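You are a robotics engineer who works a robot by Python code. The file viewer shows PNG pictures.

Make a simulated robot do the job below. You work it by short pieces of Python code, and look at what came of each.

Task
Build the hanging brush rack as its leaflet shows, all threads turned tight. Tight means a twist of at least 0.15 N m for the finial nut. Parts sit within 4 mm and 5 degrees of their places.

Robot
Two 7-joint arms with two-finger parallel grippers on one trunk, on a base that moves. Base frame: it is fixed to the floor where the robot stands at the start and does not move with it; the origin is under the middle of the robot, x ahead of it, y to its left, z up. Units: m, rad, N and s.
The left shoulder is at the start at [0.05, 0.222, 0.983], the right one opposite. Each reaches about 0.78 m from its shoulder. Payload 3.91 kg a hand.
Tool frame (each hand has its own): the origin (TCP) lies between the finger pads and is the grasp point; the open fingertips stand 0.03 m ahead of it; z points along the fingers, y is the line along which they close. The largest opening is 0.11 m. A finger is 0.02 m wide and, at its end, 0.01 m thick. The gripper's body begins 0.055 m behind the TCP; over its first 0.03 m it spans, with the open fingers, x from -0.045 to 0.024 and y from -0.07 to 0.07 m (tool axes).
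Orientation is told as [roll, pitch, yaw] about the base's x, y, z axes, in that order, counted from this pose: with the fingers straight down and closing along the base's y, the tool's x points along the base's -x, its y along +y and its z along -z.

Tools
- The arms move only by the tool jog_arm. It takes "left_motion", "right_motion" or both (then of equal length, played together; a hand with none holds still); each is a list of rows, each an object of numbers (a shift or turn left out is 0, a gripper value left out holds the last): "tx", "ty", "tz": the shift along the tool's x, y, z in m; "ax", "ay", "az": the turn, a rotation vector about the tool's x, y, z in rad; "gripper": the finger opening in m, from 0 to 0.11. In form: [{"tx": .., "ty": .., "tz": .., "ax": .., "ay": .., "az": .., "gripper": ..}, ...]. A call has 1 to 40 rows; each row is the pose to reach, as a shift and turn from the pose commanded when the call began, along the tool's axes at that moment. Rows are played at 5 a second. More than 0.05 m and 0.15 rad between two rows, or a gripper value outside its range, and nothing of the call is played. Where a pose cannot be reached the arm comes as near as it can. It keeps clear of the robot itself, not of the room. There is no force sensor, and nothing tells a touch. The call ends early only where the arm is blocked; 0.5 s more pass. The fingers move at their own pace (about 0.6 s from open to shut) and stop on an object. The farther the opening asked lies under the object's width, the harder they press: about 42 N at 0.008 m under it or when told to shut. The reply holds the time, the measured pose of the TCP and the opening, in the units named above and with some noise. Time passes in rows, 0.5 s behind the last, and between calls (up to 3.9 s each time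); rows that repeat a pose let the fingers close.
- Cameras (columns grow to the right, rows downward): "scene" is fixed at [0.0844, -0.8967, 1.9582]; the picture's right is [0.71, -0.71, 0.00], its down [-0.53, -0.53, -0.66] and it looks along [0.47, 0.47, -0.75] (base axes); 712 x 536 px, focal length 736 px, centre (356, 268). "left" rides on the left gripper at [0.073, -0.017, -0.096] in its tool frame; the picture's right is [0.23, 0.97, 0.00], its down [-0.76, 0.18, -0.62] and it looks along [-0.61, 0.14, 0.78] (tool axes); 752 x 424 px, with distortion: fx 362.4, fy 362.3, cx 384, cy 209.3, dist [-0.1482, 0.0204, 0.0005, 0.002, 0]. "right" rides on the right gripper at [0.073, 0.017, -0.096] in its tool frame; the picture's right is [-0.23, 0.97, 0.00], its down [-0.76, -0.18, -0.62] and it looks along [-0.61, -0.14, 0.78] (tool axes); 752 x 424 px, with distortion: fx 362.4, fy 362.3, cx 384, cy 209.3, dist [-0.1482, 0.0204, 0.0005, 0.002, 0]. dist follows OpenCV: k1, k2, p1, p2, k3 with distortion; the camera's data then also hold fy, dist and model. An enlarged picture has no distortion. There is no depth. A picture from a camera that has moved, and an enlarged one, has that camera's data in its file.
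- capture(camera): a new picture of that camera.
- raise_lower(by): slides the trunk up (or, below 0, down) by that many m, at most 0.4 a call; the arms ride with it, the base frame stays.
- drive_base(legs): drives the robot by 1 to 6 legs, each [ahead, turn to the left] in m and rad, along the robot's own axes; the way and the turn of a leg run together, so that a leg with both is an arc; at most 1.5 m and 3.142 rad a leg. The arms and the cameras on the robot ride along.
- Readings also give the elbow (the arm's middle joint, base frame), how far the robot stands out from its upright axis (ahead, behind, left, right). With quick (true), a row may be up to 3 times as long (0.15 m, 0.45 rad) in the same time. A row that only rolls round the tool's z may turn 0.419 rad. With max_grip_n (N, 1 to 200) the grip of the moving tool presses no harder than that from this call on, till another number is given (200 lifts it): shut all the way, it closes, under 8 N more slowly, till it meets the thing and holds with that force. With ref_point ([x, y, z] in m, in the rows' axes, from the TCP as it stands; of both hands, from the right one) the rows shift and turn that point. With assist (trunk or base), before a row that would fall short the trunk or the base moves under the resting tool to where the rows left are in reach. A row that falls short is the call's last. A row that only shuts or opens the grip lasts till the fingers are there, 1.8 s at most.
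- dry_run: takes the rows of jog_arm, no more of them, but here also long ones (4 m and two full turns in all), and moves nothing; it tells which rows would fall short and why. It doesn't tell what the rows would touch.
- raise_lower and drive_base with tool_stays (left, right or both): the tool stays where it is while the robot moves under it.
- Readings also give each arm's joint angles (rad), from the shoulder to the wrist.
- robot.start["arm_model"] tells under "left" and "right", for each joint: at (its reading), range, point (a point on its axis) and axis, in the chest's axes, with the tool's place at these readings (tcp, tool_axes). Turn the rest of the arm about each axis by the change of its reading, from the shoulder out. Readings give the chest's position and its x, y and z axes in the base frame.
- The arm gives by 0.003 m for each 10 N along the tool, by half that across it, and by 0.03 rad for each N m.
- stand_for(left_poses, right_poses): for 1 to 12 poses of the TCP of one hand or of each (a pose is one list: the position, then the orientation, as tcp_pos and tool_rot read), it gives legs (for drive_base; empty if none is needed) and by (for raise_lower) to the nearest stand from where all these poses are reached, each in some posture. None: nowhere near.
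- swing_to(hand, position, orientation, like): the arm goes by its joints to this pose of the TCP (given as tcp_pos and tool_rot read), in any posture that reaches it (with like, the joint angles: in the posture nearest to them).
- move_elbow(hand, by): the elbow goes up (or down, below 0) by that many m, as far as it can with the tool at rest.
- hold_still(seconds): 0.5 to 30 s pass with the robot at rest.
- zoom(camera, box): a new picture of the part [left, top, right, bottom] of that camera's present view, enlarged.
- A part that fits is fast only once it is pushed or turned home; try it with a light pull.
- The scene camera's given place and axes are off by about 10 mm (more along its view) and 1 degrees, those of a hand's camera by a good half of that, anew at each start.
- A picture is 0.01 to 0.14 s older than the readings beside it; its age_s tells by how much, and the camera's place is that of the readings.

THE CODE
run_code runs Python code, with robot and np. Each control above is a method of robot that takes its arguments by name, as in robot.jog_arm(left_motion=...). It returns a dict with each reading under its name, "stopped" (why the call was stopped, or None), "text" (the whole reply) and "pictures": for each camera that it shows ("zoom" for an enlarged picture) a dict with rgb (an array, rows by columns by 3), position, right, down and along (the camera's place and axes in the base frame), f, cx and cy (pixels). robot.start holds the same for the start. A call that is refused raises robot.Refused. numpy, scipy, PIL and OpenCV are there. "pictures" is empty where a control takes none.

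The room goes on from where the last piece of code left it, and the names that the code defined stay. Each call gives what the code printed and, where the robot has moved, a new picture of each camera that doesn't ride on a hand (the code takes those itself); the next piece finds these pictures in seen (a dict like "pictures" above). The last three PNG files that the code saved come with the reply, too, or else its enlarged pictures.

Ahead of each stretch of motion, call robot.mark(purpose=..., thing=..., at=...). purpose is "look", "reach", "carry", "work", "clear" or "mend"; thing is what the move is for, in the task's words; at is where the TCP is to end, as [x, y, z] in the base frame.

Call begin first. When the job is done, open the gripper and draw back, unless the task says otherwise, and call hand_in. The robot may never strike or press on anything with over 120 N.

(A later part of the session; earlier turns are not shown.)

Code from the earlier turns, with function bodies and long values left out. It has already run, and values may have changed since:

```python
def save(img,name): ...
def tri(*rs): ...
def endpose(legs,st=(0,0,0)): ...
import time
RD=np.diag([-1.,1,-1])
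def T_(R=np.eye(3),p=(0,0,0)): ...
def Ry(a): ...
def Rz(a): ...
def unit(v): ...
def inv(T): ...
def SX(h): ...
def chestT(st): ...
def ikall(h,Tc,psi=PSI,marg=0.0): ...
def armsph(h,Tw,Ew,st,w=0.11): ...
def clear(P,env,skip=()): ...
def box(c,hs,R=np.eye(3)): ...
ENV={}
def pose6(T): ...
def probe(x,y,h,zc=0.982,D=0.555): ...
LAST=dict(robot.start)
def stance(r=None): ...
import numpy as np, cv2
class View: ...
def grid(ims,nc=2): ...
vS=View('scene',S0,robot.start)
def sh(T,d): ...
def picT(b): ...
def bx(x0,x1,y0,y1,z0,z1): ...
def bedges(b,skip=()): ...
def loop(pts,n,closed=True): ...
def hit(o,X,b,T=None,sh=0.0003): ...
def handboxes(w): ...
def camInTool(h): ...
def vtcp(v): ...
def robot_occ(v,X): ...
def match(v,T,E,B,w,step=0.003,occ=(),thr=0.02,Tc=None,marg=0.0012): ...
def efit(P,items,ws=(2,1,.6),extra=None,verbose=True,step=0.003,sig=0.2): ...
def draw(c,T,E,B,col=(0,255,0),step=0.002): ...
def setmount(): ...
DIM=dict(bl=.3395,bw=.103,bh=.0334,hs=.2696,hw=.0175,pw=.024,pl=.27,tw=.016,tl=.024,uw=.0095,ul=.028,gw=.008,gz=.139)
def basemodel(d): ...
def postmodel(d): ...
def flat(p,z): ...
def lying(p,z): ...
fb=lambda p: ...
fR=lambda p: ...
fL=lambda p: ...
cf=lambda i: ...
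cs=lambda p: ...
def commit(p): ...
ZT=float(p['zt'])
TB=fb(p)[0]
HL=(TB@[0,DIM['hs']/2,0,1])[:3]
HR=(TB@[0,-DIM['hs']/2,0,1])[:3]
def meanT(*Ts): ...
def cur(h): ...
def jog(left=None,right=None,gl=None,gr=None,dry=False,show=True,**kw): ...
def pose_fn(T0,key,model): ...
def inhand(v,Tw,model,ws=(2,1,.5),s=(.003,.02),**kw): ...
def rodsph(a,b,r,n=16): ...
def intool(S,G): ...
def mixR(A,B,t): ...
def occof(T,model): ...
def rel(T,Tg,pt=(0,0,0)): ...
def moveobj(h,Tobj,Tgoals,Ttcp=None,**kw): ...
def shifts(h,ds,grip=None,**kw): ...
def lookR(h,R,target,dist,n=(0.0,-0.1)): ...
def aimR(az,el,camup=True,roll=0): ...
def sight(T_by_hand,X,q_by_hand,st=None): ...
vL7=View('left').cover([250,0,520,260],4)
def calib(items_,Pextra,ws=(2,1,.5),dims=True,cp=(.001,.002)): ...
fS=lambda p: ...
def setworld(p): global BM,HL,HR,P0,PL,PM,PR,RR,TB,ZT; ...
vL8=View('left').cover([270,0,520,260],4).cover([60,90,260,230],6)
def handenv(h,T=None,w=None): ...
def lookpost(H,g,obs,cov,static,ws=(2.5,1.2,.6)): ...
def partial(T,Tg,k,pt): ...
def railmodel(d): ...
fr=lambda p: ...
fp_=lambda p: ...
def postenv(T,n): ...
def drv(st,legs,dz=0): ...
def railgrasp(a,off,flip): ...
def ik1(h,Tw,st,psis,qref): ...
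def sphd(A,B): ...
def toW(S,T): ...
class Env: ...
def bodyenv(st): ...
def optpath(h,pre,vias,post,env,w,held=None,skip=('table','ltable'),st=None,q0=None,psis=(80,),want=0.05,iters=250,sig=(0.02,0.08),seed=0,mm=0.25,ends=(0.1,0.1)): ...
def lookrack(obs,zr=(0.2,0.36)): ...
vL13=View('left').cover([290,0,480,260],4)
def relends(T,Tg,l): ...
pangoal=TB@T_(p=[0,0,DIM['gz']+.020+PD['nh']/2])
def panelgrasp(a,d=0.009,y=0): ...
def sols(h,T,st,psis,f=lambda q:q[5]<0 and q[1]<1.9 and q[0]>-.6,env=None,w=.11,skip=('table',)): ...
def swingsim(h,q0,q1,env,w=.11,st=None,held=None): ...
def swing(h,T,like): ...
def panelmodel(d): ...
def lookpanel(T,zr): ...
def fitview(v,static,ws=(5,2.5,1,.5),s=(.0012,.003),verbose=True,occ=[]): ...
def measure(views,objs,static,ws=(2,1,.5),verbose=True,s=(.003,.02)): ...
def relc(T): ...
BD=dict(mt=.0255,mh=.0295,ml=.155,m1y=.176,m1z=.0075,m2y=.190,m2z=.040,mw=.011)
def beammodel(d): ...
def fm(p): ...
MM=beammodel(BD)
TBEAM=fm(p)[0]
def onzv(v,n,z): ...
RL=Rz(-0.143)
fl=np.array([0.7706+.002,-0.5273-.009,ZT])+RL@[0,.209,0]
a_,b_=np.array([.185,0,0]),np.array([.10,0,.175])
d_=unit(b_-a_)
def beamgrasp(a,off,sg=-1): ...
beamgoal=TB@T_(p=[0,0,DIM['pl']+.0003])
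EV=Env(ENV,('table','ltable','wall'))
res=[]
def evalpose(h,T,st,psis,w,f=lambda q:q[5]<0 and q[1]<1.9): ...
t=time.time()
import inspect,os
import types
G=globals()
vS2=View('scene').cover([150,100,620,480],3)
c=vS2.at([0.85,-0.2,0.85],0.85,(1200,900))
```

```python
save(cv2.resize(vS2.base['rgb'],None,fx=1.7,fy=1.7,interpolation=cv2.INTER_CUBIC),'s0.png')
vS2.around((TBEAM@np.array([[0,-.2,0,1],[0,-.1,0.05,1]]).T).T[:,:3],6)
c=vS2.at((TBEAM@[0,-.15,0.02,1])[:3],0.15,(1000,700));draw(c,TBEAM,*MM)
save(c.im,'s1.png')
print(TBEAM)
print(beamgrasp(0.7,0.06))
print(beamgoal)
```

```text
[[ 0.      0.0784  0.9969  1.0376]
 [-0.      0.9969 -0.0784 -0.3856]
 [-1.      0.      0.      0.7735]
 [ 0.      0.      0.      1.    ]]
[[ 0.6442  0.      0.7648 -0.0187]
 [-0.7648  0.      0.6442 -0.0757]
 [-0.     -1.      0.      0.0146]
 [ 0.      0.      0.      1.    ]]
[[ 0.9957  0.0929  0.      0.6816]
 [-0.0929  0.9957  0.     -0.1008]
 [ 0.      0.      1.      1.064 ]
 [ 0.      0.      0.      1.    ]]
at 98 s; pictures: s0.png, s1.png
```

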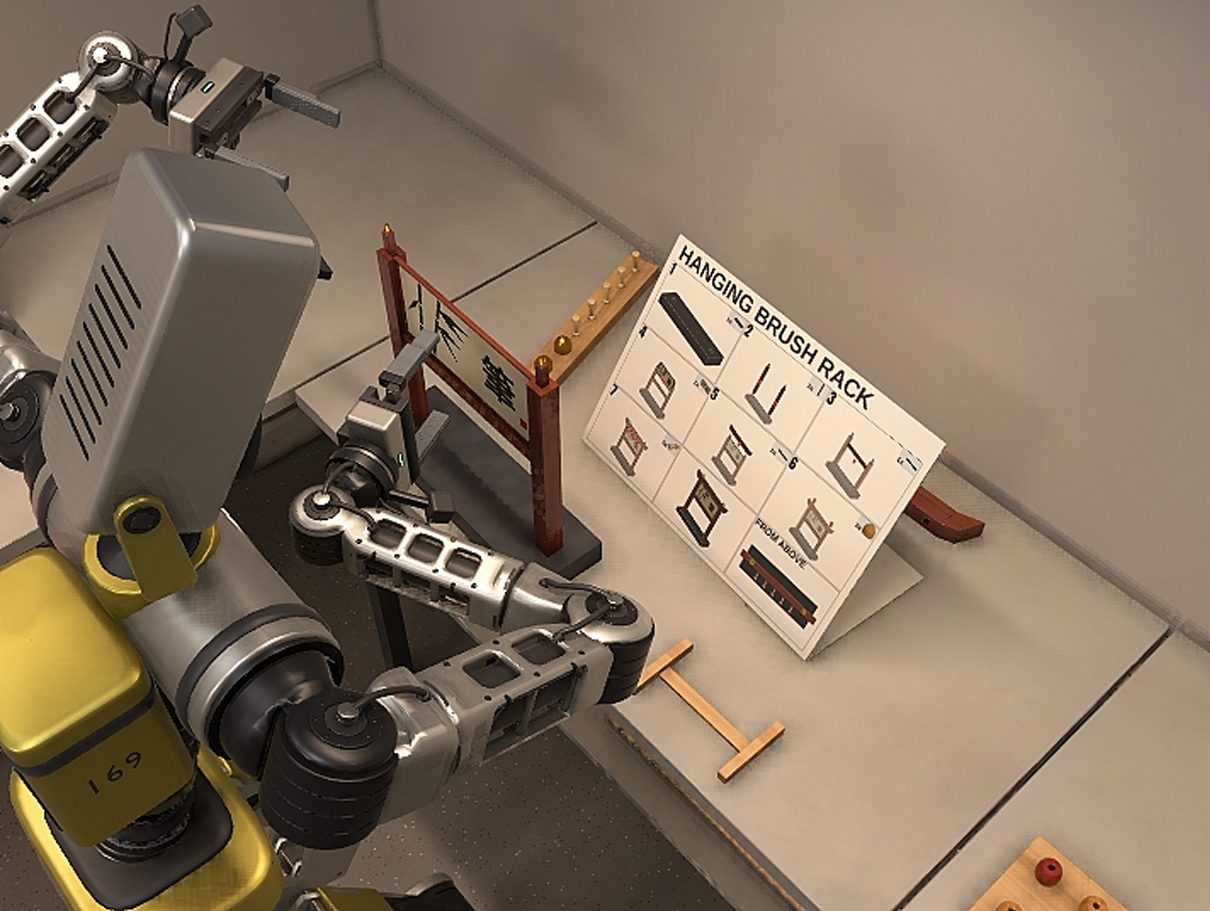

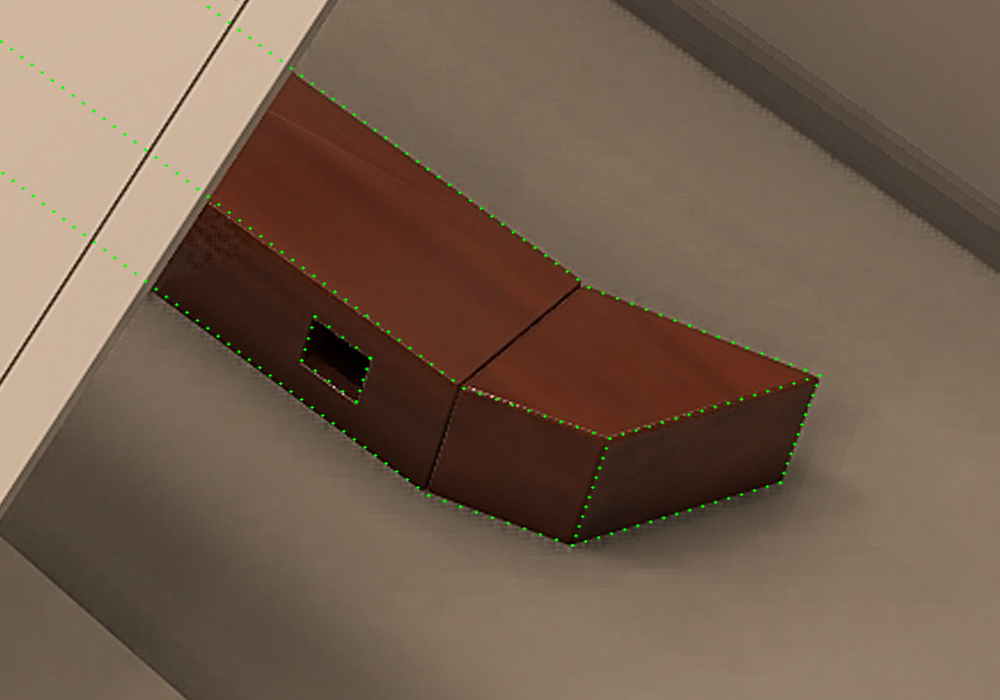

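```python
HC=np.array([0.996,0.021,0.795])
vS2.around(np.array([[0.85,-0.02,0.77],[1.14,0.06,0.83],[0.85,-0.02,0.83],[1.14,0.06,0.77]]),6)
vs={k:v for k,v in G.items() if isinstance(v,View)}
for k,v in vs.items():
    T=v.T();d=(HC-T[:3,3])@T[:3,2]
    if d>0:
        n=v.norm(HC);i=v.pick(n)[0]
        if i>=0: print(k,v.cam,T[:3,3].round(3),round(d,3),round(v.tiles[i]['f']),'mm/px',round(d/v.tiles[i]['f']*1e3,3))
save(vS2.at(HC,0.22,(1100,900)).im,'s0.png')
```

```text
vS scene [ 0.075 -0.902  1.96 ] 1.736 4418 mm/px 0.393
vL2 left [ 0.605 -0.134  1.162] 0.542 1373 mm/px 0.395
vR2 right [ 0.429 -0.403  1.14 ] 0.53 1047 mm/px 0.506
vS2 scene [ 0.075 -0.902  1.96 ] 1.736 4417 mm/px 0.393
vL7 left [0.591 0.143 0.862] 0.395 1938 mm/px 0.204
vL8 left [0.629 0.145 0.809] 0.35 1868 mm/px 0.187
vR0 right [ 0.225 -0.155  1.141] 0.713 362 mm/px 1.968
vS11 scene [ 0.075 -0.902  1.96 ] 1.736 4420 mm/px 0.393
vR13 right [ 0.718 -0.404  1.279] 0.587 1878 mm/px 0.313
vL13 left [ 0.697 -0.163  1.249] 0.451 1759 mm/px 0.256
at 98 s; pictures: s0.png
```

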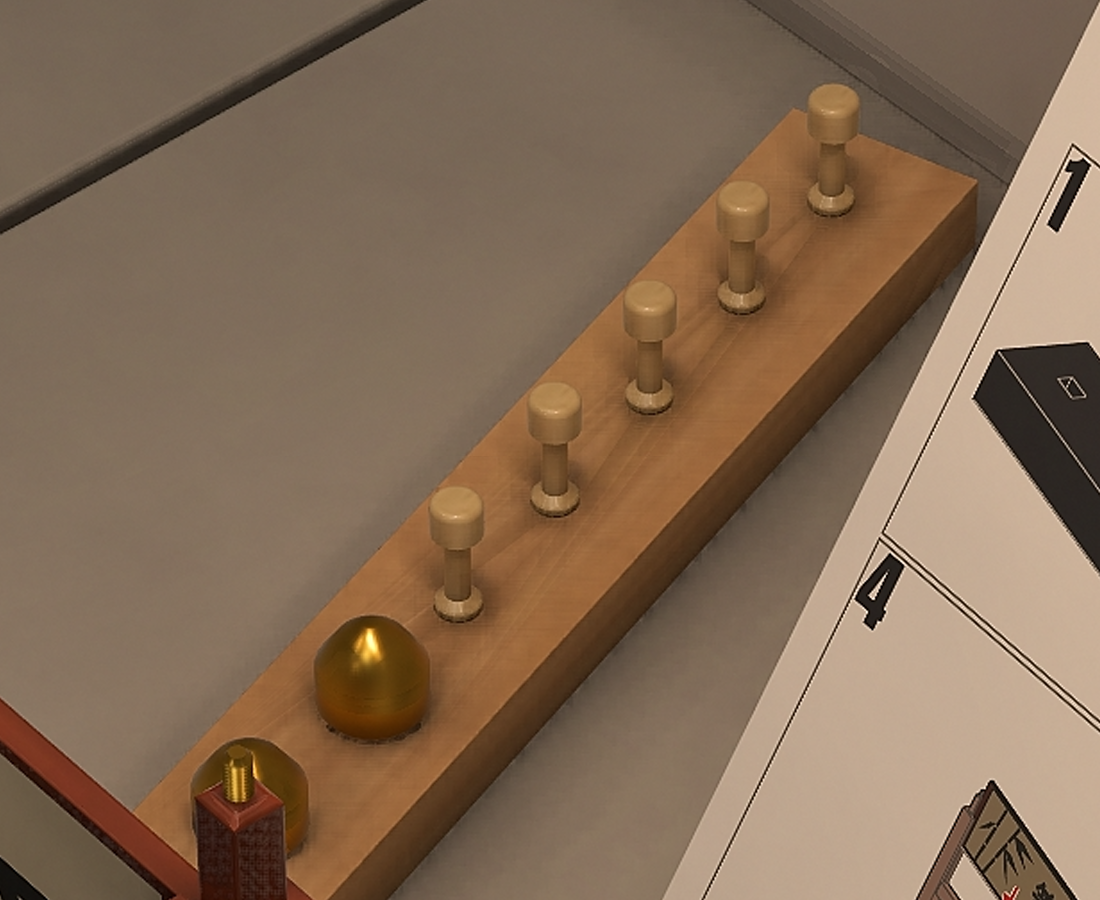

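```python
save(grid([vL7.at(HC-[0.02,0,0],0.17,(1400,450)),vL8.at(HC-[0.02,0,0],0.17,(1400,450))],1),'s0.png')
save(vL13.at(HC,0.25,(1100,900)).im,'s1.png')
```

```text
at 98 s; pictures: s0.png, s1.png
```

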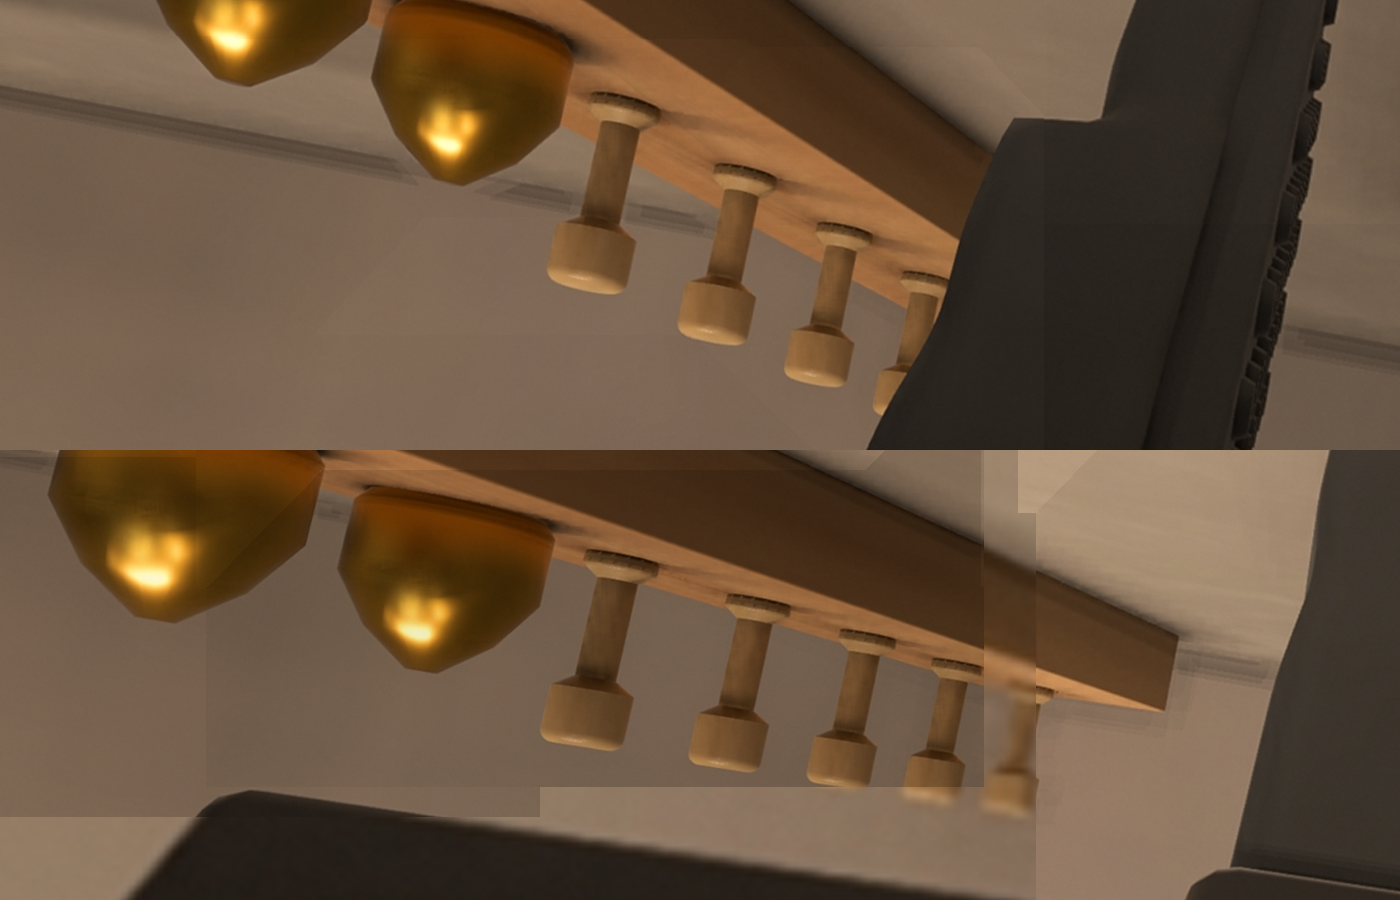

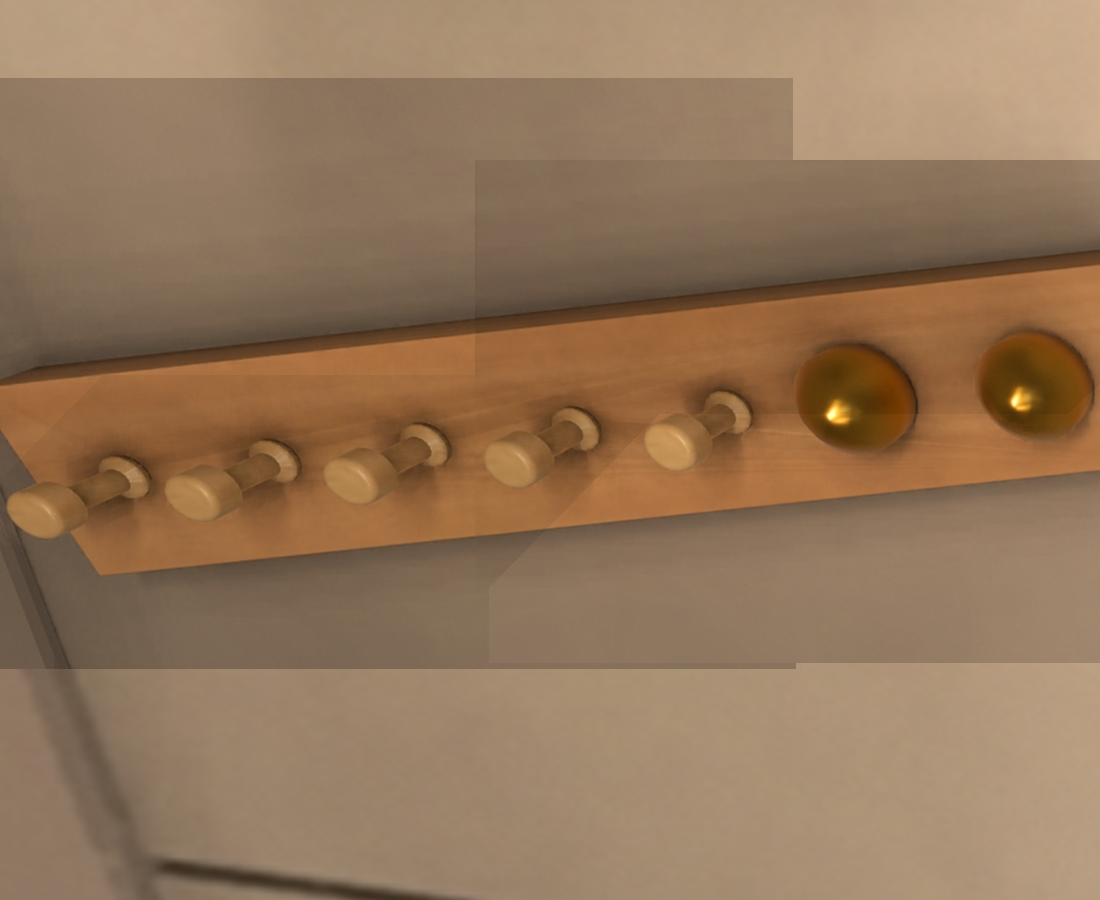

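```python
cS=vS2.at(HC,0.22,(1100,900));c13=vL13.at(HC,0.25,(1100,900));c7=vL7.at(HC-[0.02,0,0],0.17,(1400,450));c8=vL8.at(HC-[0.02,0,0],0.17,(1400,450))
ptsS=[(457,501),(554,397),(650,295),(742,195),(833,98)]
pts13=[(671,446),(512,463),(352,480),(193,497),(34,514)]
pts8=[(582,746-450),(724,768-450),(837,783-450)]
for i in range(5):
    rs=[cS.ray(*ptsS[i]),c13.ray(*pts13[i])]
    if i<3: rs.append(c8.ray(*pts8[i]))
    print(tri(*rs))
print(tri(cS.ray(457,606),c13.ray(729,411),c8.ray(622,557-450)))
print(tri(cS.ray(373,627),c8.ray(422,671-450),c7.ray(452,183)))
```

```text
(array([0.9582, 0.0116, 0.8097]), [0.0005, 0.001, 0.0006])
(array([0.9969, 0.0205, 0.8097]), [0.0004, 0.001, 0.0006])
(array([1.0361, 0.0293, 0.8093]), [0.0005, 0.0008, 0.0003])
(array([1.0715, 0.0355, 0.8136]), [0.0002, 0.0002])
(array([1.1106, 0.0445, 0.8135]), [0.0001, 0.0001])
(array([0.9584, 0.0117, 0.7792]), [0.0005, 0.0005, 0.0003])
(array([0.9236, 0.0024, 0.8033]), [0.0008, 0.0006, 0.001])
at 98 s; pictures: none, as the robot has not moved
```

```python
src='''
def revE(prof,o,rings=(),nr=16,cnt=None):
    "point edges of a solid of revolution about z seen from o (local); prof: (r,z) from bottom to top"
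    prof=np.array(prof,float);rho=np.hypot(o[0],o[1]);ph=np.arctan2(o[1],o[0]);X=[];D=[];ok=[]
    for i in range(len(prof)-1):
        (r0,z0),(r1,z1)=prof[i],prof[i+1];n=unit([z1-z0,r0-r1]);k=cnt[i] if cnt else 2
        if k==0:continue
        c=(r0-n[1]*(o[2]-z0)/n[0])/rho if abs(n[0])>1e-3 else 9
        for s in(1,-1):
            th=ph+s*np.arccos(np.clip(c,-1,1));u=np.array([np.cos(th),np.sin(th)]);a=np.r_[r0*u,z0];b=np.r_[r1*u,z1]
            for t in (np.arange(k)+.7)/(k+.4):X.append(a+(b-a)*t);D.append(unit(b-a));ok.append(abs(c)<1)
    for i,crease in rings:
        r,z=prof[i]
        na=unit([prof[i][1]-prof[i-1][1],prof[i-1][0]-prof[i][0]]) if i>0 else np.array([0,-1.])
        nb=unit([prof[i+1][1]-z,r-prof[i+1][0]]) if i<len(prof)-1 else np.array([0,1.])
        for th in ph+np.arange(nr)*2*np.pi/nr:
            u=np.array([np.cos(th),np.sin(th)]);x=np.r_[r*u,z];X.append(x);D.append([-u[1],u[0],0]);d=unit(o-x)
            fa,fb=np.r_[na[0]*u,na[1]]@d,np.r_[nb[0]*u,nb[1]]@d
            ok.append(max(fa,fb)>0 and (crease or min(fa,fb)<0))
    X=np.array(X);D=np.array(D);ok=np.array(ok);dv=unit(o-X)
    Y=X[:,None]+dv[:,None]*np.arange(.0004,.05,.0004)[None,:,None]
    Rr=np.interp(Y[...,2],prof[:,1],prof[:,0],left=0,right=0);ok&=~(np.hypot(Y[...,0],Y[...,1])<Rr-.00012).any(1)
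    N=dv*np.where(ok,1,-1)[:,None]
    return np.hstack([X-D*.00135,X+D*.00135,N,N])
def pegprof(d,stub=False):
    P=[(d['cr'],0),(d['cr'],d['c1']),(d['sr'],d['c2']),(d['sr'],d['h0']),(d['hr'],d['h1']),(d['hr'],d['h2']),(d['hr']-.0012,d['h3'])]
    cnt=[1,1,5,1,4,0];rg=[(0,1),(1,0),(4,0),(5,0),(6,0)]
    if stub:P=[(d['tr'],-d['tl']),(d['ur'],-d['tl']+d['tc']),(d['ur'],-1e-5)]+P;cnt=[1,4,0]+cnt;rg=[(0,0),(1,0)]+[(i+3,c) for i,c in rg]
    return P,rg,cnt
def nutprof(d):
    return [(d['n0'],0),(d['nr'],d['nz0']),(d['nr'],d['nz1']),(d['n2'],d['nz2']),(d['n3'],d['nz3'])],[(0,1),(1,0),(2,0),(3,0),(4,0)],[0,4,4,3]
def revM(T,v,pr,Tc=None,nr=16):
    o=((v.T() if Tc is None else Tc)[:3,3]-T[:3,3])@T[:3,:3]
    return T,revE(pr[0],o,pr[1],nr,pr[2]),[]
def drawrev(c,T,pr,col=(0,255,0)):
    _,E,_=revM(T,c.v,(pr[0],pr[1],[3*k for k in pr[2]]),nr=48);X=(E[:,:3]+E[:,3:6])/2;o=(c.v.T()[:3,3]-T[:3,3])@T[:3,:3]
    X=X[(unit(o-X)*E[:,6:9]).sum(1)>0];return c.dots(X@T[:3,:3].T+T[:3,3],col,1)
'''
open('/workdir/rev.py','w').write(src);exec(src)
PD_=dict(cr=.0053,c1=.001,c2=.003,sr=.003,h0=.019,h1=.021,h2=.029,h3=.0302,hr=.006,tr=.002,ur=.003,tl=.010,tc=.001)
ND=dict(n0=.0115,nr=.0125,nz0=.001,nz1=.010,n2=.0085,nz2=.018,n3=.0025,nz3=.024)
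def holderpos(p): 
    u=np.array([np.cos(p['a']),np.sin(p['a']),0]);return [p['c']+u*p['s']*k for k in range(-2,5)]
p0={'c':np.array([0.9582,0.0116,0.7795]),'a':0.224,'s':0.040}
ims=[]
for v,cc in((vS2,vS2.at(HC,0.22,(1100,900))),(vL13,vL13.at(HC,0.25,(1100,900))),(vL8,vL8.at(HC-[0.03,0,0.01],0.2,(1100,900))),(vL7,vL7.at(HC-[0.03,0,0.01],0.2,(1100,900)))):
    for i,x in enumerate(holderpos(p0)):drawrev(cc,T_(p=x),nutprof(ND) if i<2 else pegprof(PD_))
    ims.append(cc.im)
save(grid(ims[:2],2),'s0.png');save(grid(ims[2:],2),'s1.png')
```

```text
at 98 s; pictures: none, as the robot has not moved
```

```python
views=[vS2,vL13,vL8,vL7]
P={'c':(p0['c'],.003),'a':(0.224,.02),'s':(0.040,.001)}
for k in('cr','sr','h0','h1','h2','h3','hr','c1','c2'):P[k]=(PD_[k],.0008)
for k in ND:P[k]=(ND[k],.001)
for i in range(7):P['o%d'%i]=(np.zeros(2),.0004)
P['nzoff']=(0.,.0005)
for i in(1,2,3):P['v%d'%i]=(np.zeros(6),np.r_[[.0015]*3,[.003]*3])
items=[]
for j,v in enumerate(views):
    camf=(lambda p,v=v,j=j:v.T(d=v.d+p['v%d'%j])) if j else None
    def fn(p,v=v,camf=camf):
        E=[];Tc=camf(p) if camf else v.T();d={**PD_,**p}
        for i,x in enumerate(holderpos(p)):
            if v is vS2 and i==0:continue
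            x=x+np.r_[p['o%d'%i],p['nzoff'] if i<2 else 0]
            pr=nutprof(d) if i<2 else pegprof(d);e=revE(pr[0],Tc[:3,3]-x,pr[1],10,pr[2]);e[:,:3]+=x;e[:,3:6]+=x;E.append(e)
        return np.eye(4),np.vstack(E),[]
    items.append((v,fn,camf))
import time;t=time.time()
p,sd,M=efit(P,items,ws=(2,1,.5));print(time.time()-t)
for k in p:print(k,np.round(np.array(p[k])*1e3,2),np.round(np.array(sd[k])*1e3,2))
```

```text
fit [('scene', 580, 651, 0.11), ('left', 618, 687, 0.13), ('left', 540, 571, 0.04), ('left', 442, 454, 0.06)]
294.6537752151489
c [957.6   11.62 779.88] [0.56 0.57 0.73]
a 222.18 2.04
s 40.01 0.09
cr 5.32 0.04
sr 2.9 0.03
h0 20.03 0.24
h1 22.06 0.13
h2 29.23 0.19
h3 30.89 0.1
hr 5.85 0.03
c1 2.02 0.07
c2 1.46 0.14
n0 11.64 0.93
nr 12.34 0.05
nz0 0.2 0.25
nz1 11.81 0.23
n2 8.19 0.29
nz2 18.51 0.41
n3 2.03 0.25
nz3 23.74 0.21
o0 [-1.23 -0.4 ] [0.28 0.28]
o1 [1.45 0.78] [0.24 0.22]
o2 [ 0.1  -0.23] [0.18 0.17]
o3 [-0.   -0.13] [0.17 0.16]
o4 [-0.08 -0.08] [0.18 0.17]
o5 [-0.11  0.01] [0.22 0.22]
o6 [-0.13  0.06] [0.28 0.28]
nzoff 0.25 0.2
v1 [-0.74 -0.07  0.91 -0.31  0.59  0.04] [0.69 0.9  1.06 1.75 1.42 0.97]
v2 [-0.79  1.03 -0.24  0.88  0.24 -0.69] [1.01 0.73 0.75 0.78 1.54 2.4 ]
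v3 [-0.01 -0.34  0.31  0.53  0.02  0.11] [1.   0.79 0.77 1.17 1.71 2.38]
at 98 s; pictures: none, as the robot has not moved
```

```python
for k in('cr','sr','h0','h1','h2','h3','hr'):PD_[k]=float(p[k])
PD_['c1']=0.0011;PD_['c2']=0.0030
for k in ND:ND[k]=float(p[k])
ND['nz0']=0.0012;ND['n0']=0.0114
HP=[x+np.r_[p['o%d'%i],0] for i,x in enumerate(holderpos(p))]
print(np.round(HP,4))
pH=p
src=open('/workdir/edge.py').read().replace("p=un(x);M=[match","p=un(x);VIS[0]=True;M=[match").replace("        def res(x,parts=False):","        VIS[0]=False\n        def res(x,parts=False):").replace("    if verbose:print('fit'","    VIS[0]=True\n    if verbose:print('fit'")
i0=src.index('def efit');i1=src.index('def draw');VIS=[True];exec(src[i0:i1])
src2='''
def revE(prof,o,rings=(),nr=16,cnt=None):
    prof=np.array(prof,float);rho=np.hypot(o[0],o[1]);ph=np.arctan2(o[1],o[0]);dp=np.diff(prof,axis=0);nn=unit(np.stack([dp[:,1],-dp[:,0]],1))
    I=np.repeat(np.arange(len(dp)),cnt);t=np.concatenate([(np.arange(k)+.7)/(k+.4) for k in cnt]);I=np.r_[I,I];sg=np.r_[np.ones(len(t)),-np.ones(len(t))];t=np.r_[t,t]
    n0=np.where(np.abs(nn[I,0])<1e-4,1e-4,nn[I,0]);c=(prof[I,0]-nn[I,1]*(o[2]-prof[I,1])/n0)/rho;th=ph+sg*np.arccos(np.clip(c,-1,1));rz=prof[I]+dp[I]*t[:,None]
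    X=np.stack([rz[:,0]*np.cos(th),rz[:,0]*np.sin(th),rz[:,1]],1);D=unit(np.stack([dp[I,0]*np.cos(th),dp[I,0]*np.sin(th),dp[I,1]],1));ok=np.abs(c)<1
    if len(rings):
        J=np.repeat([r[0] for r in rings],nr);cr=np.repeat([r[1] for r in rings],nr).astype(bool);th=np.tile(ph+np.arange(nr)*2*np.pi/nr,len(rings));cs,sn=np.cos(th),np.sin(th)
        X2=np.stack([prof[J,0]*cs,prof[J,0]*sn,prof[J,1]],1);n2=np.vstack([[0,-1],nn,[0,1]]);d=unit(o-X2);dr=d[:,0]*cs+d[:,1]*sn
        fa=n2[J,0]*dr+n2[J,1]*d[:,2];fb=n2[J+1,0]*dr+n2[J+1,1]*d[:,2]
        X=np.vstack([X,X2]);D=np.vstack([D,np.stack([-sn,cs,0*sn],1)]);ok=np.r_[ok,(np.maximum(fa,fb)>0)&(cr|(np.minimum(fa,fb)<0))]
    dv=unit(o-X)
    if VIS[0]:
        Y=X[:,None]+dv[:,None]*np.arange(.0004,.05,.0004)[None,:,None]
        Rr=np.interp(Y[...,2],prof[:,1],prof[:,0],left=0,right=0);ok&=~(np.hypot(Y[...,0],Y[...,1])<Rr-.00012).any(1)
    N=dv*np.where(ok,1,-1)[:,None]
    return np.hstack([X-D*.00135,X+D*.00135,N,N])
'''
exec(src2);open('/workdir/rev.py','a').write(src2)
ims=[]
for j,v in((2,vL8),(3,vL7)):
    d0=v.d.copy();v.d=d0+pH['v%d'%j];cc=v.at(HP[2]+[-0.01,0,0.012],0.1,(1300,480))
    for i,x in enumerate(HP):drawrev(cc,T_(p=x),nutprof(ND) if i<2 else pegprof(PD_))
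    ims.append(cc.im);v.d=d0
save(grid(ims,1),'s0.png')
```

```text
[[ 0.8783 -0.0064  0.7799]
 [ 0.92    0.0036  0.7799]
 [ 0.9577  0.0114  0.7799]
 [ 0.9966  0.0203  0.7799]
 [ 1.0356  0.0292  0.7799]
 [ 1.0746  0.0381  0.7799]
 [ 1.1136  0.0469  0.7799]]
at 98 s; pictures: s0.png
```

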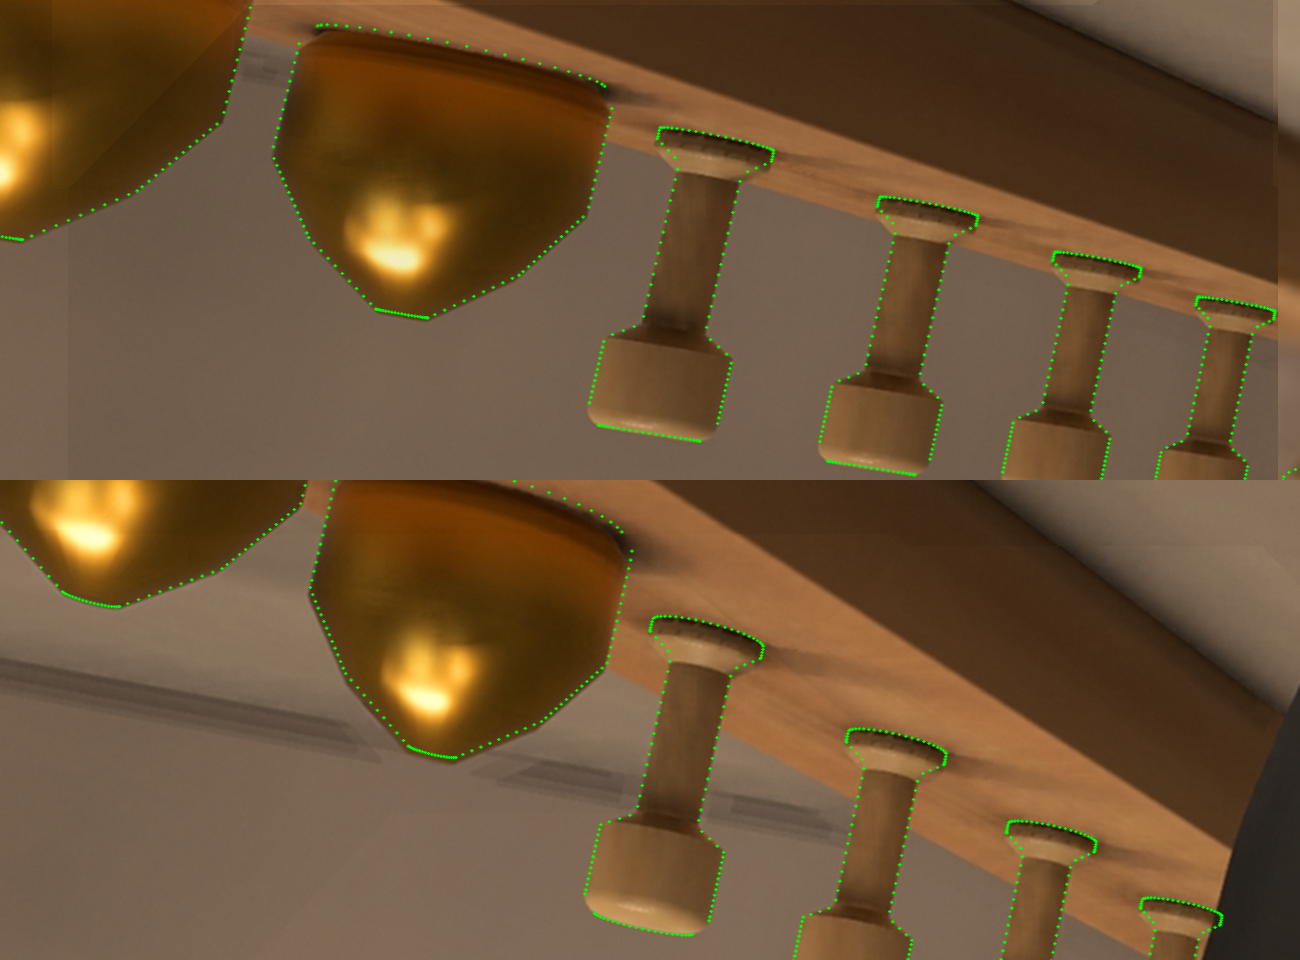

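```python
st=stance();print(st)
print({k:(np.round(b[0][:3,3]-[st[0],st[1],0],3).tolist(),np.round(b[1],3).tolist()) for k,b in bodyenv(st).items()})
ENV2=dict(ENV)
ENV2['beam']=(beamgoal@T_(p=[0,0,0.02]),np.array([0.013,0.189,0.021]))
for k in('pLt','pRt'):ENV2.pop(k)
for nm,H in(('nL',HL),('nR',HR)):ENV2[nm]=box([H[0],H[1],1.105],[.0125,.0125,.013])
def vert(p,yaw): return T_(Rz(yaw)@RD,p)   # yaw 0: camera toward -x
def pegpick(x,beta,phi,dz=0.022):
    "peg base at x; tool z beta from straight down toward azimuth phi; camera on top"
    z=np.array([np.sin(beta)*np.cos(phi),np.sin(beta)*np.sin(phi),-np.cos(beta)]);xx=np.array([np.cos(beta)*np.cos(phi),np.cos(beta)*np.sin(phi),np.sin(beta)])
    return T_(np.stack([xx,np.cross(z,xx),z],1),np.array(x)+[0,0,0.0255]-z*dz)
PSP=0.0448
def pegholeT(k,gam=0,Tb=None):
    "peg frame (z out of the hole, toward the head); gam=0: its x axis points down, i.e. the hand comes from above"
    Tb=beamgoal if Tb is None else Tb
    return Tb@T_(p=[-BD['mt']/2,k*PSP,BD['mh']/2])@T_(Ry(-np.pi/2)@Rz(np.pi+gam))
def pegins(k,beta,gam,dz=0.022): return pegholeT(k,gam)@pegpick([0,0,0],beta,0,dz)
np.set_printoptions(precision=3,suppress=True,linewidth=170)
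print(pegins(0,1.05,0));print(pegins(0,1.05,0.6))
def best(h,T,st,env,w=0.03,skip=(),psis=np.arange(30,151,10),f=None,body=True):
    R=ikall(h,inv(chestT(st))@T,np.radians(psis));b=(-9,None);be=bodyenv(st)
    for ps,q,E,m in R:
        if f is not None and not f(q):continue
        S=armsph(h,T,(chestT(st)@np.r_[E,1])[:3],st,w);c=clear(S[:26],env);c2=clear(S[26:34],env,skip);cb=clear(S[np.r_[1,7:len(S)]],be)
        s=min(c[0]/0.04,c2[0]/0.015,cb[0]/0.06,m/0.3,(q[3]-0.3)/0.3,1.5)+0.01*min(m,1)
        if s>b[0]:b=(round(s,2),int(np.degrees(ps)),q.round(2),c,c2,cb)
    return b
stC=np.array([0.3,-0.02,-0.4,1.15])
for nm,T in [('nut0',vert(HP[0]+[0,0,.0325],np.pi+0.22)),('nut1',vert(HP[1]+[0,0,.0325],np.pi+0.22)),('sL',vert([*HL[:2],1.13],0)),('sR',vert([*HR[:2],1.13],0)),('mid',vert([0.684,-0.07,1.11],np.pi/2-.093)),('p0',pegpick(HP[2],1.0,-0.2)),('p4',pegpick(HP[6],1.0,-0.2)),('i2',pegins(2,1.0,0)),('i-2',pegins(-2,1.0,0))]:
    print(nm,best('left',T,stC,ENV2,skip=('pegs',)))
print(best('right',beamgoal@beamgrasp(0.72,0.06),stC,ENV))
```

```text
(0.2163, -0.2324, -0.075, 1.1245)
{'head': ([0.01, -0.001, 1.394], [0.085, 0.065, 0.16]), 'chest': ([0.0, 0.0, 1.024], [0.115, 0.13, 0.19])}
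[[-0.864  0.093  0.495  0.632]
 [ 0.081  0.996 -0.046 -0.096]
 [-0.498  0.    -0.867  1.098]
 [ 0.     0.     0.     1.   ]]
[[-0.89   0.077  0.45   0.633]
 [-0.199  0.822 -0.534 -0.086]
 [-0.411 -0.565 -0.716  1.094]
 [ 0.     0.     0.     1.   ]]
nut0 (np.float64(0.1), 100, array([ 1.39,  0.63, -1.78,  1.24, -1.61,  1.23,  1.25]), (0.0369, 'beam', 8), (0.0014, 'holder', 7), (0.2456, 'chest', 0))
nut1 (np.float64(0.1), 100, array([ 1.37,  0.56, -1.75,  0.99, -1.56,  1.24,  1.07]), (0.0399, 'beam', 7), (0.0014, 'holder', 7), (0.2369, 'chest', 0))
sL (np.float64(-0.33), 110, array([ 2.52,  0.88, -2.08,  2.05, -0.95,  1.56, -1.72]), (0.065, 'nL', 23), (-0.005, 'beam', 7), (0.1358, 'chest', 12))
sR (np.float64(-0.33), 140, array([ 2.35, -0.06, -2.08,  1.27, -0.66,  1.41, -1.7 ]), (0.065, 'nR', 23), (-0.005, 'beam', 7), (0.1321, 'chest', 0))
mid (np.float64(-0.09), 119, array([ 2.36,  0.54, -1.99,  1.89, -0.93,  1.42, -0.11]), (0.058, 'beam', 22), (-0.0015, 'beam', 6), (0.1837, 'chest', 4))
p0 (np.float64(0.15), 40, array([ 0.32,  0.5 , -0.46,  1.61, -0.09, -0.9 , -2.32]), (0.0056, 'pegs', 24), (0.0159, 'holder', 7), (0.1644, 'chest', 0))
p4 (np.float64(0.14), 100, array([ 1.17,  0.57, -1.66,  0.72,  0.44, -0.34, -1.83]), (0.0053, 'pegs', 24), (0.0159, 'holder', 7), (0.2287, 'chest', 0))
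i2 (np.float64(0.02), 130, array([-0.54,  2.52,  1.16,  2.51, -1.39,  1.36, -1.12]), (0.0606, 'nL', 24), (0.0169, 'beam', 7), (0.0416, 'chest', 8))
i-2 (np.float64(1.13), 150, array([ 2.57, -0.04, -2.  ,  1.92, -1.21,  1.19, -1.12]), (0.0569, 'nR', 20), (0.0169, 'beam', 7), (0.0952, 'chest', 8))
(np.float64(-0.63), 130, array([-1.  ,  2.55,  0.62,  2.37,  2.24,  0.89, -2.09]), (0.0359, 'pR', 25), (-0.0094, 'panel', 7), (0.1239, 'chest', 8))
at 98 s; pictures: none, as the robot has not moved
```

```python
def packenv(env,skip=()):
    ks=[k for k in env if k not in skip];return ks,np.array([env[k][0][:3,:3] for k in ks]),np.array([env[k][0][:3,3] for k in ks]),np.array([env[k][1] for k in ks])
def clr(S,pe):
    ks,R,c,hs=pe;q=np.abs(np.einsum('kni,kij->knj',S[None,:,:3]-c[:,None],R))-hs[:,None]
    d=np.linalg.norm(np.maximum(q,0),axis=2)+np.minimum(q.max(2),0)-S[None,:,3];i,j=np.unravel_index(d.argmin(),d.shape);return round(float(d[i,j]),3),ks[i],int(j)
def best(h,T,st,env,w=0.03,psis=np.arange(30,151,15),f=None,allr=False):
    R=ikall(h,inv(chestT(st))@T,np.radians(psis));b=(-9,None);be=packenv(bodyenv(st));pe=packenv(env);cache={};out=[]
    for ps,q,E,m in R:
        if f is not None and not f(q):continue
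        if ps not in cache:
            S=armsph(h,T,(chestT(st)@np.r_[E,1])[:3],st,w);cache[ps]=(clr(S[:16],pe),clr(S[np.r_[1,7:len(S)]],be))
        c,cb=cache[ps]
        s=min(c[0]/0.04,cb[0]/0.06,m/0.3,(q[3]-0.35)/0.3,1.5)+0.01*min(m,1);r=(round(float(s),2),int(round(np.degrees(ps))),q.round(2),c,cb);out.append(r)
        if s>b[0]:b=r
    return out if allr else b
nb=lambda q:q[0]>-0.3 and q[1]<2.0
res=[];t=time.time()
for x in(0.26,0.30):
  for y in(-0.12,-0.06,0,0.06):
    for hd in(-0.8,-0.55,-0.3,-0.05):
      for z in(1.05,1.125,1.2):
        s_=np.array([x,y,hd,z]);r={}
        r['n']=best('left',vert(HP[1]+[0,0,.0325],np.pi+0.22),s_,ENV2,f=nb)[0]
        if r['n']<0.3:continue
        r['p4']=max(best('left',pegpick(HP[6],b,ph),s_,ENV2,f=nb)[0] for b in(0.8,1.05) for ph in(-0.5,-0.2))
        if r['p4']<0.3:continue
        r['sL']=best('left',vert([*HL[:2],1.13],np.pi/2),s_,ENV2,f=nb)[0];r['sR']=best('left',vert([*HR[:2],1.13],np.pi/2),s_,ENV2,f=nb)[0]
        for k in(2,-2):r['i%d'%k]=max(best('left',pegins(k,1.05,g),s_,ENV2,f=nb)[0] for g in(-0.6,0,0.6,1.2))
        r['bm']=best('right',beamgoal@beamgrasp(0.72,0.06),s_,ENV,f=nb)[0]
        res.append((min(v for k,v in r.items() if k!='bm'),s_,r))
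res.sort(key=lambda a:-a[0]);print(time.time()-t)
for r in res[:25]:print(r)
```

```text
2.534654378890991
(1.0, array([ 0.3  ,  0.06 , -0.55 ,  1.125]), {'n': 1.51, 'p4': 1.51, 'sL': 1.09, 'sR': 1.0, 'i2': 1.14, 'i-2': 1.37, 'bm': 1.15})
(0.9, array([ 0.3  ,  0.   , -0.55 ,  1.125]), {'n': 1.51, 'p4': 1.51, 'sL': 1.06, 'sR': 1.5, 'i2': 0.9, 'i-2': 1.51, 'bm': 0.88})
(0.89, array([ 0.26 ,  0.   , -0.55 ,  1.125]), {'n': 0.98, 'p4': 1.16, 'sL': 1.09, 'sR': 1.5, 'i2': 0.89, 'i-2': 1.51, 'bm': 1.39})
(0.88, array([ 0.26,  0.06, -0.8 ,  1.2 ]), {'n': 1.23, 'p4': 1.01, 'sL': 0.88, 'sR': 1.51, 'i2': 0.95, 'i-2': 1.5, 'bm': 1.51})
(0.83, array([ 0.3  , -0.06 , -0.3  ,  1.125]), {'n': 0.83, 'p4': 1.13, 'sL': 1.1, 'sR': 1.35, 'i2': 0.88, 'i-2': 1.47, 'bm': 0.07})
(0.75, array([ 0.3 ,  0.06, -0.55,  1.2 ]), {'n': 1.36, 'p4': 0.75, 'sL': 1.37, 'sR': 1.25, 'i2': 1.24, 'i-2': 1.28, 'bm': 1.41})
(0.74, array([ 0.3 ,  0.  , -0.55,  1.2 ]), {'n': 1.33, 'p4': 1.16, 'sL': 0.95, 'sR': 1.51, 'i2': 0.74, 'i-2': 1.5, 'bm': 1.16})
(0.7, array([ 0.3 ,  0.06, -0.8 ,  1.2 ]), {'n': 1.51, 'p4': 1.51, 'sL': 0.7, 'sR': 1.51, 'i2': 0.84, 'i-2': 1.5, 'bm': 1.51})
(0.67, array([ 0.26 ,  0.06 , -0.55 ,  1.125]), {'n': 0.9, 'p4': 0.67, 'sL': 1.07, 'sR': 0.93, 'i2': 1.21, 'i-2': 1.5, 'bm': 1.5})
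(0.64, array([ 0.3  ,  0.   , -0.3  ,  1.125]), {'n': 0.88, 'p4': 0.71, 'sL': 1.49, 'sR': 0.64, 'i2': 1.2, 'i-2': 1.25, 'bm': 0.17})
(0.59, array([ 0.3 , -0.06, -0.3 ,  1.05]), {'n': 1.28, 'p4': 1.46, 'sL': 0.59, 'sR': 1.02, 'i2': 0.83, 'i-2': 1.49, 'bm': 0.04})
(0.57, array([ 0.3 ,  0.  , -0.55,  1.05]), {'n': 1.51, 'p4': 1.51, 'sL': 0.57, 'sR': 1.11, 'i2': 0.78, 'i-2': 1.4, 'bm': 0.85})
(0.56, array([ 0.26,  0.  , -0.55,  1.05]), {'n': 1.28, 'p4': 1.51, 'sL': 0.56, 'sR': 0.9, 'i2': 0.75, 'i-2': 1.5, 'bm': 1.36})
(0.54, array([ 0.3 , -0.12, -0.3 ,  1.05]), {'n': 1.15, 'p4': 1.35, 'sL': 0.56, 'sR': 1.24, 'i2': 0.54, 'i-2': 1.19, 'bm': 0.14})
(0.51, array([ 0.3  ,  0.06 , -0.8  ,  1.125]), {'n': 1.51, 'p4': 1.51, 'sL': 0.51, 'sR': 1.35, 'i2': 0.86, 'i-2': 1.51, 'bm': 1.51})
(0.5, array([ 0.3 ,  0.06, -0.55,  1.05]), {'n': 1.51, 'p4': 1.51, 'sL': 0.81, 'sR': 0.5, 'i2': 0.87, 'i-2': 1.51, 'bm': 1.12})
(0.49, array([ 0.26 ,  0.   , -0.8  ,  1.125]), {'n': 1.38, 'p4': 1.51, 'sL': 0.5, 'sR': 1.47, 'i2': 0.49, 'i-2': 1.37, 'bm': 1.51})
(0.48, array([ 0.26 , -0.06 , -0.55 ,  1.125]), {'n': 0.85, 'p4': 1.16, 'sL': 0.48, 'sR': 1.45, 'i2': 0.5, 'i-2': 1.45, 'bm': 1.29})
(0.48, array([ 0.26 ,  0.06 , -0.8  ,  1.125]), {'n': 1.51, 'p4': 1.51, 'sL': 0.48, 'sR': 1.29, 'i2': 0.65, 'i-2': 1.5, 'bm': 1.51})
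(0.36, array([ 0.26, -0.06, -0.3 ,  1.05]), {'n': 0.45, 'p4': 0.36, 'sL': 0.86, 'sR': 0.86, 'i2': 0.95, 'i-2': 1.5, 'bm': 0.53})
(0.36, array([ 0.3  ,  0.   , -0.8  ,  1.125]), {'n': 1.43, 'p4': 1.51, 'sL': 0.53, 'sR': 1.5, 'i2': 0.36, 'i-2': 1.41, 'bm': 1.5})
(0.33, array([ 0.26, -0.12, -0.3 ,  1.05]), {'n': 0.33, 'p4': 0.53, 'sL': 0.54, 'sR': 1.13, 'i2': 0.82, 'i-2': 1.25, 'bm': 0.62})
(0.3, array([ 0.3  , -0.06 , -0.55 ,  1.125]), {'n': 1.25, 'p4': 1.51, 'sL': 0.51, 'sR': 1.5, 'i2': 0.3, 'i-2': 1.3, 'bm': 0.77})
(0.28, array([ 0.3  , -0.12 , -0.3  ,  1.125]), {'n': 0.68, 'p4': 1.1, 'sL': 0.78, 'sR': 1.51, 'i2': 0.28, 'i-2': 1.18, 'bm': 0.17})
(0.23, array([ 0.26,  0.  , -0.8 ,  1.2 ]), {'n': 1.03, 'p4': 0.91, 'sL': 0.79, 'sR': 1.5, 'i2': 0.23, 'i-2': 1.18, 'bm': 1.51})
at 98 s; pictures: none, as the robot has not moved
```

```python
import dis
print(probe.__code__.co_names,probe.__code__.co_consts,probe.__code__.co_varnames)
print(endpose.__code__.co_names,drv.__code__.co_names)
dis.dis(probe)
```

```text
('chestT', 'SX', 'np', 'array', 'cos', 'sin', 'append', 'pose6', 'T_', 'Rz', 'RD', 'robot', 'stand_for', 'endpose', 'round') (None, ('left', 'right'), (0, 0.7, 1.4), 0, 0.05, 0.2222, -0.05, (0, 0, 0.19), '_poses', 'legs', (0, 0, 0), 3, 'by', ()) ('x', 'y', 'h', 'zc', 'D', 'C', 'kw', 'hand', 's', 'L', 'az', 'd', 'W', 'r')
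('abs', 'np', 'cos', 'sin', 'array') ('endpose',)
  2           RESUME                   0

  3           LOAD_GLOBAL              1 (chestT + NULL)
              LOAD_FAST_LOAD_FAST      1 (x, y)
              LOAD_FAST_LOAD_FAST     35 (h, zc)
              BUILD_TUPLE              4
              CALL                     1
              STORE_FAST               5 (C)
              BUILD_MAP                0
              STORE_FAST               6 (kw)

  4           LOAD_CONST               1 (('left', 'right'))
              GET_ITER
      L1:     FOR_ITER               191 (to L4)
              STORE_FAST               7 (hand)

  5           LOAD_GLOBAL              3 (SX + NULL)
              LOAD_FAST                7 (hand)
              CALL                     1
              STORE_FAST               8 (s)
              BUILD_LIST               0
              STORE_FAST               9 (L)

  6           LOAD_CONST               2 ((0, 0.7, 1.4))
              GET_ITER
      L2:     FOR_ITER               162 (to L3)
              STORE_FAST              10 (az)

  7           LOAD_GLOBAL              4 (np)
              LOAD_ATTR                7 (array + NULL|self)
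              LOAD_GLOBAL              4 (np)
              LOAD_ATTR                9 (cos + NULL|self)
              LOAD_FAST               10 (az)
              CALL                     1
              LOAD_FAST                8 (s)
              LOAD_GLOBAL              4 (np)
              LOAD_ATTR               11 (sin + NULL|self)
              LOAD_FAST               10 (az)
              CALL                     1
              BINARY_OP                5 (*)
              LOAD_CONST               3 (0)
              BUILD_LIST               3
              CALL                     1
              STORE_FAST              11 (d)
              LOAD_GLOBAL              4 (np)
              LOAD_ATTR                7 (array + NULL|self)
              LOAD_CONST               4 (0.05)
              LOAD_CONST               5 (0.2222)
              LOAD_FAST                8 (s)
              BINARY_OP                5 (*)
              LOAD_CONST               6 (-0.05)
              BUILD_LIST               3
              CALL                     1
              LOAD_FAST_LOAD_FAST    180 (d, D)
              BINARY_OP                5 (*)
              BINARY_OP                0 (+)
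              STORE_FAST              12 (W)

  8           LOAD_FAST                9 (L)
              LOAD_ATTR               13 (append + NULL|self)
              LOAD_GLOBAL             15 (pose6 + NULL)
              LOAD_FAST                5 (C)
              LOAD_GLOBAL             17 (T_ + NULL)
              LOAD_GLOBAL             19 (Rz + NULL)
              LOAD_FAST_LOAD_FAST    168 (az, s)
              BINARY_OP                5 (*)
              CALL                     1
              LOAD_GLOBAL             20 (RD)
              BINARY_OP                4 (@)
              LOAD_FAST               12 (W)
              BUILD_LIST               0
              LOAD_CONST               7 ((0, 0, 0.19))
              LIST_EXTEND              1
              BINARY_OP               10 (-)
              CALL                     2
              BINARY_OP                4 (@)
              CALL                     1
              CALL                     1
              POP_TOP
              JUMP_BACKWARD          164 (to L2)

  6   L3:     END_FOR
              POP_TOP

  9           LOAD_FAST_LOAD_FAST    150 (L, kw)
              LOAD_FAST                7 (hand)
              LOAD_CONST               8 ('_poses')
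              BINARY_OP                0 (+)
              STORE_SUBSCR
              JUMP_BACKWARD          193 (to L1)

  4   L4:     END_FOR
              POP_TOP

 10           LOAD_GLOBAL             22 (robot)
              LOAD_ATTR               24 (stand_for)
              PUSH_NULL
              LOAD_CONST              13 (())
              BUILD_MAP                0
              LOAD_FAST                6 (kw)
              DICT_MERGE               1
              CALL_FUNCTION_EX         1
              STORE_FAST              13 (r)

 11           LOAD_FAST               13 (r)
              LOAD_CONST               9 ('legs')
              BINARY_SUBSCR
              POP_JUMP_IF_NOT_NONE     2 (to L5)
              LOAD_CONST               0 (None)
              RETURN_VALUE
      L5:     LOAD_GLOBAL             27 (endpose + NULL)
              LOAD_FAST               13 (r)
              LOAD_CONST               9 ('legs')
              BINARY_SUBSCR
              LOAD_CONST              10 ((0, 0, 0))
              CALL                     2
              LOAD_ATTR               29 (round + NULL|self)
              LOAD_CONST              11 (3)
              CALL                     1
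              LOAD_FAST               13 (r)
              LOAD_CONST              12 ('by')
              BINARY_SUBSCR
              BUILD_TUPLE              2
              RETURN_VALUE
at 98 s; pictures: none, as the robot has not moved
```

```python
def probe2(x,y,h,zc=1.12,D=0.555):
    C=chestT((x,y,h,zc));kw={}
    for hand in('left','right'):
        s=SX(hand);L=[]
        for az in(0,.7,1.4):
            W=np.array([0.05,0.2222*s,-0.05])+np.array([np.cos(az),s*np.sin(az),0])*D
            L.append(pose6(C@T_(Rz(az*s)@RD,W-[0,0,.19])))
        kw[hand+'_poses']=L
    r=robot.stand_for(**kw)
    if r['legs'] is None:return None
    return endpose(r['legs'],stance()[:3]).round(3),r['by'],r['legs']
for s_ in[(0.28,0.03,-0.6),(0.28,0.0,-0.6),(0.26,0.06,-0.6),(0.28,0.1,-0.6),(0.28,0.2,-0.6),(0.29,-0.5,0.9),(0.29,-0.45,0.9),(0.29,-0.5,1.2),(0.29,-0.5,0.7)]:
    print(s_,probe2(*s_))
v=View('scene').cover([0,150,330,536],2)
save(v.crop(v.b2n([165,343])[0],736*2.6,(860,1000),0.6).im,'s0.png')
```

```text
(0.28, 0.03, -0.6) None
(0.28, 0.0, -0.6) (array([ 0.308, -0.014, -0.598]), -0.1, [[0.0, 1.25], [0.2372, 0.0], [0.0, -1.773]])
(0.26, 0.06, -0.6) None
(0.28, 0.1, -0.6) None
(0.28, 0.2, -0.6) None
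(0.29, -0.5, 0.9) None
(0.29, -0.45, 0.9) None
(0.29, -0.5, 1.2) None
(0.29, -0.5, 0.7) None
at 98 s; pictures: scene, s0.png
```

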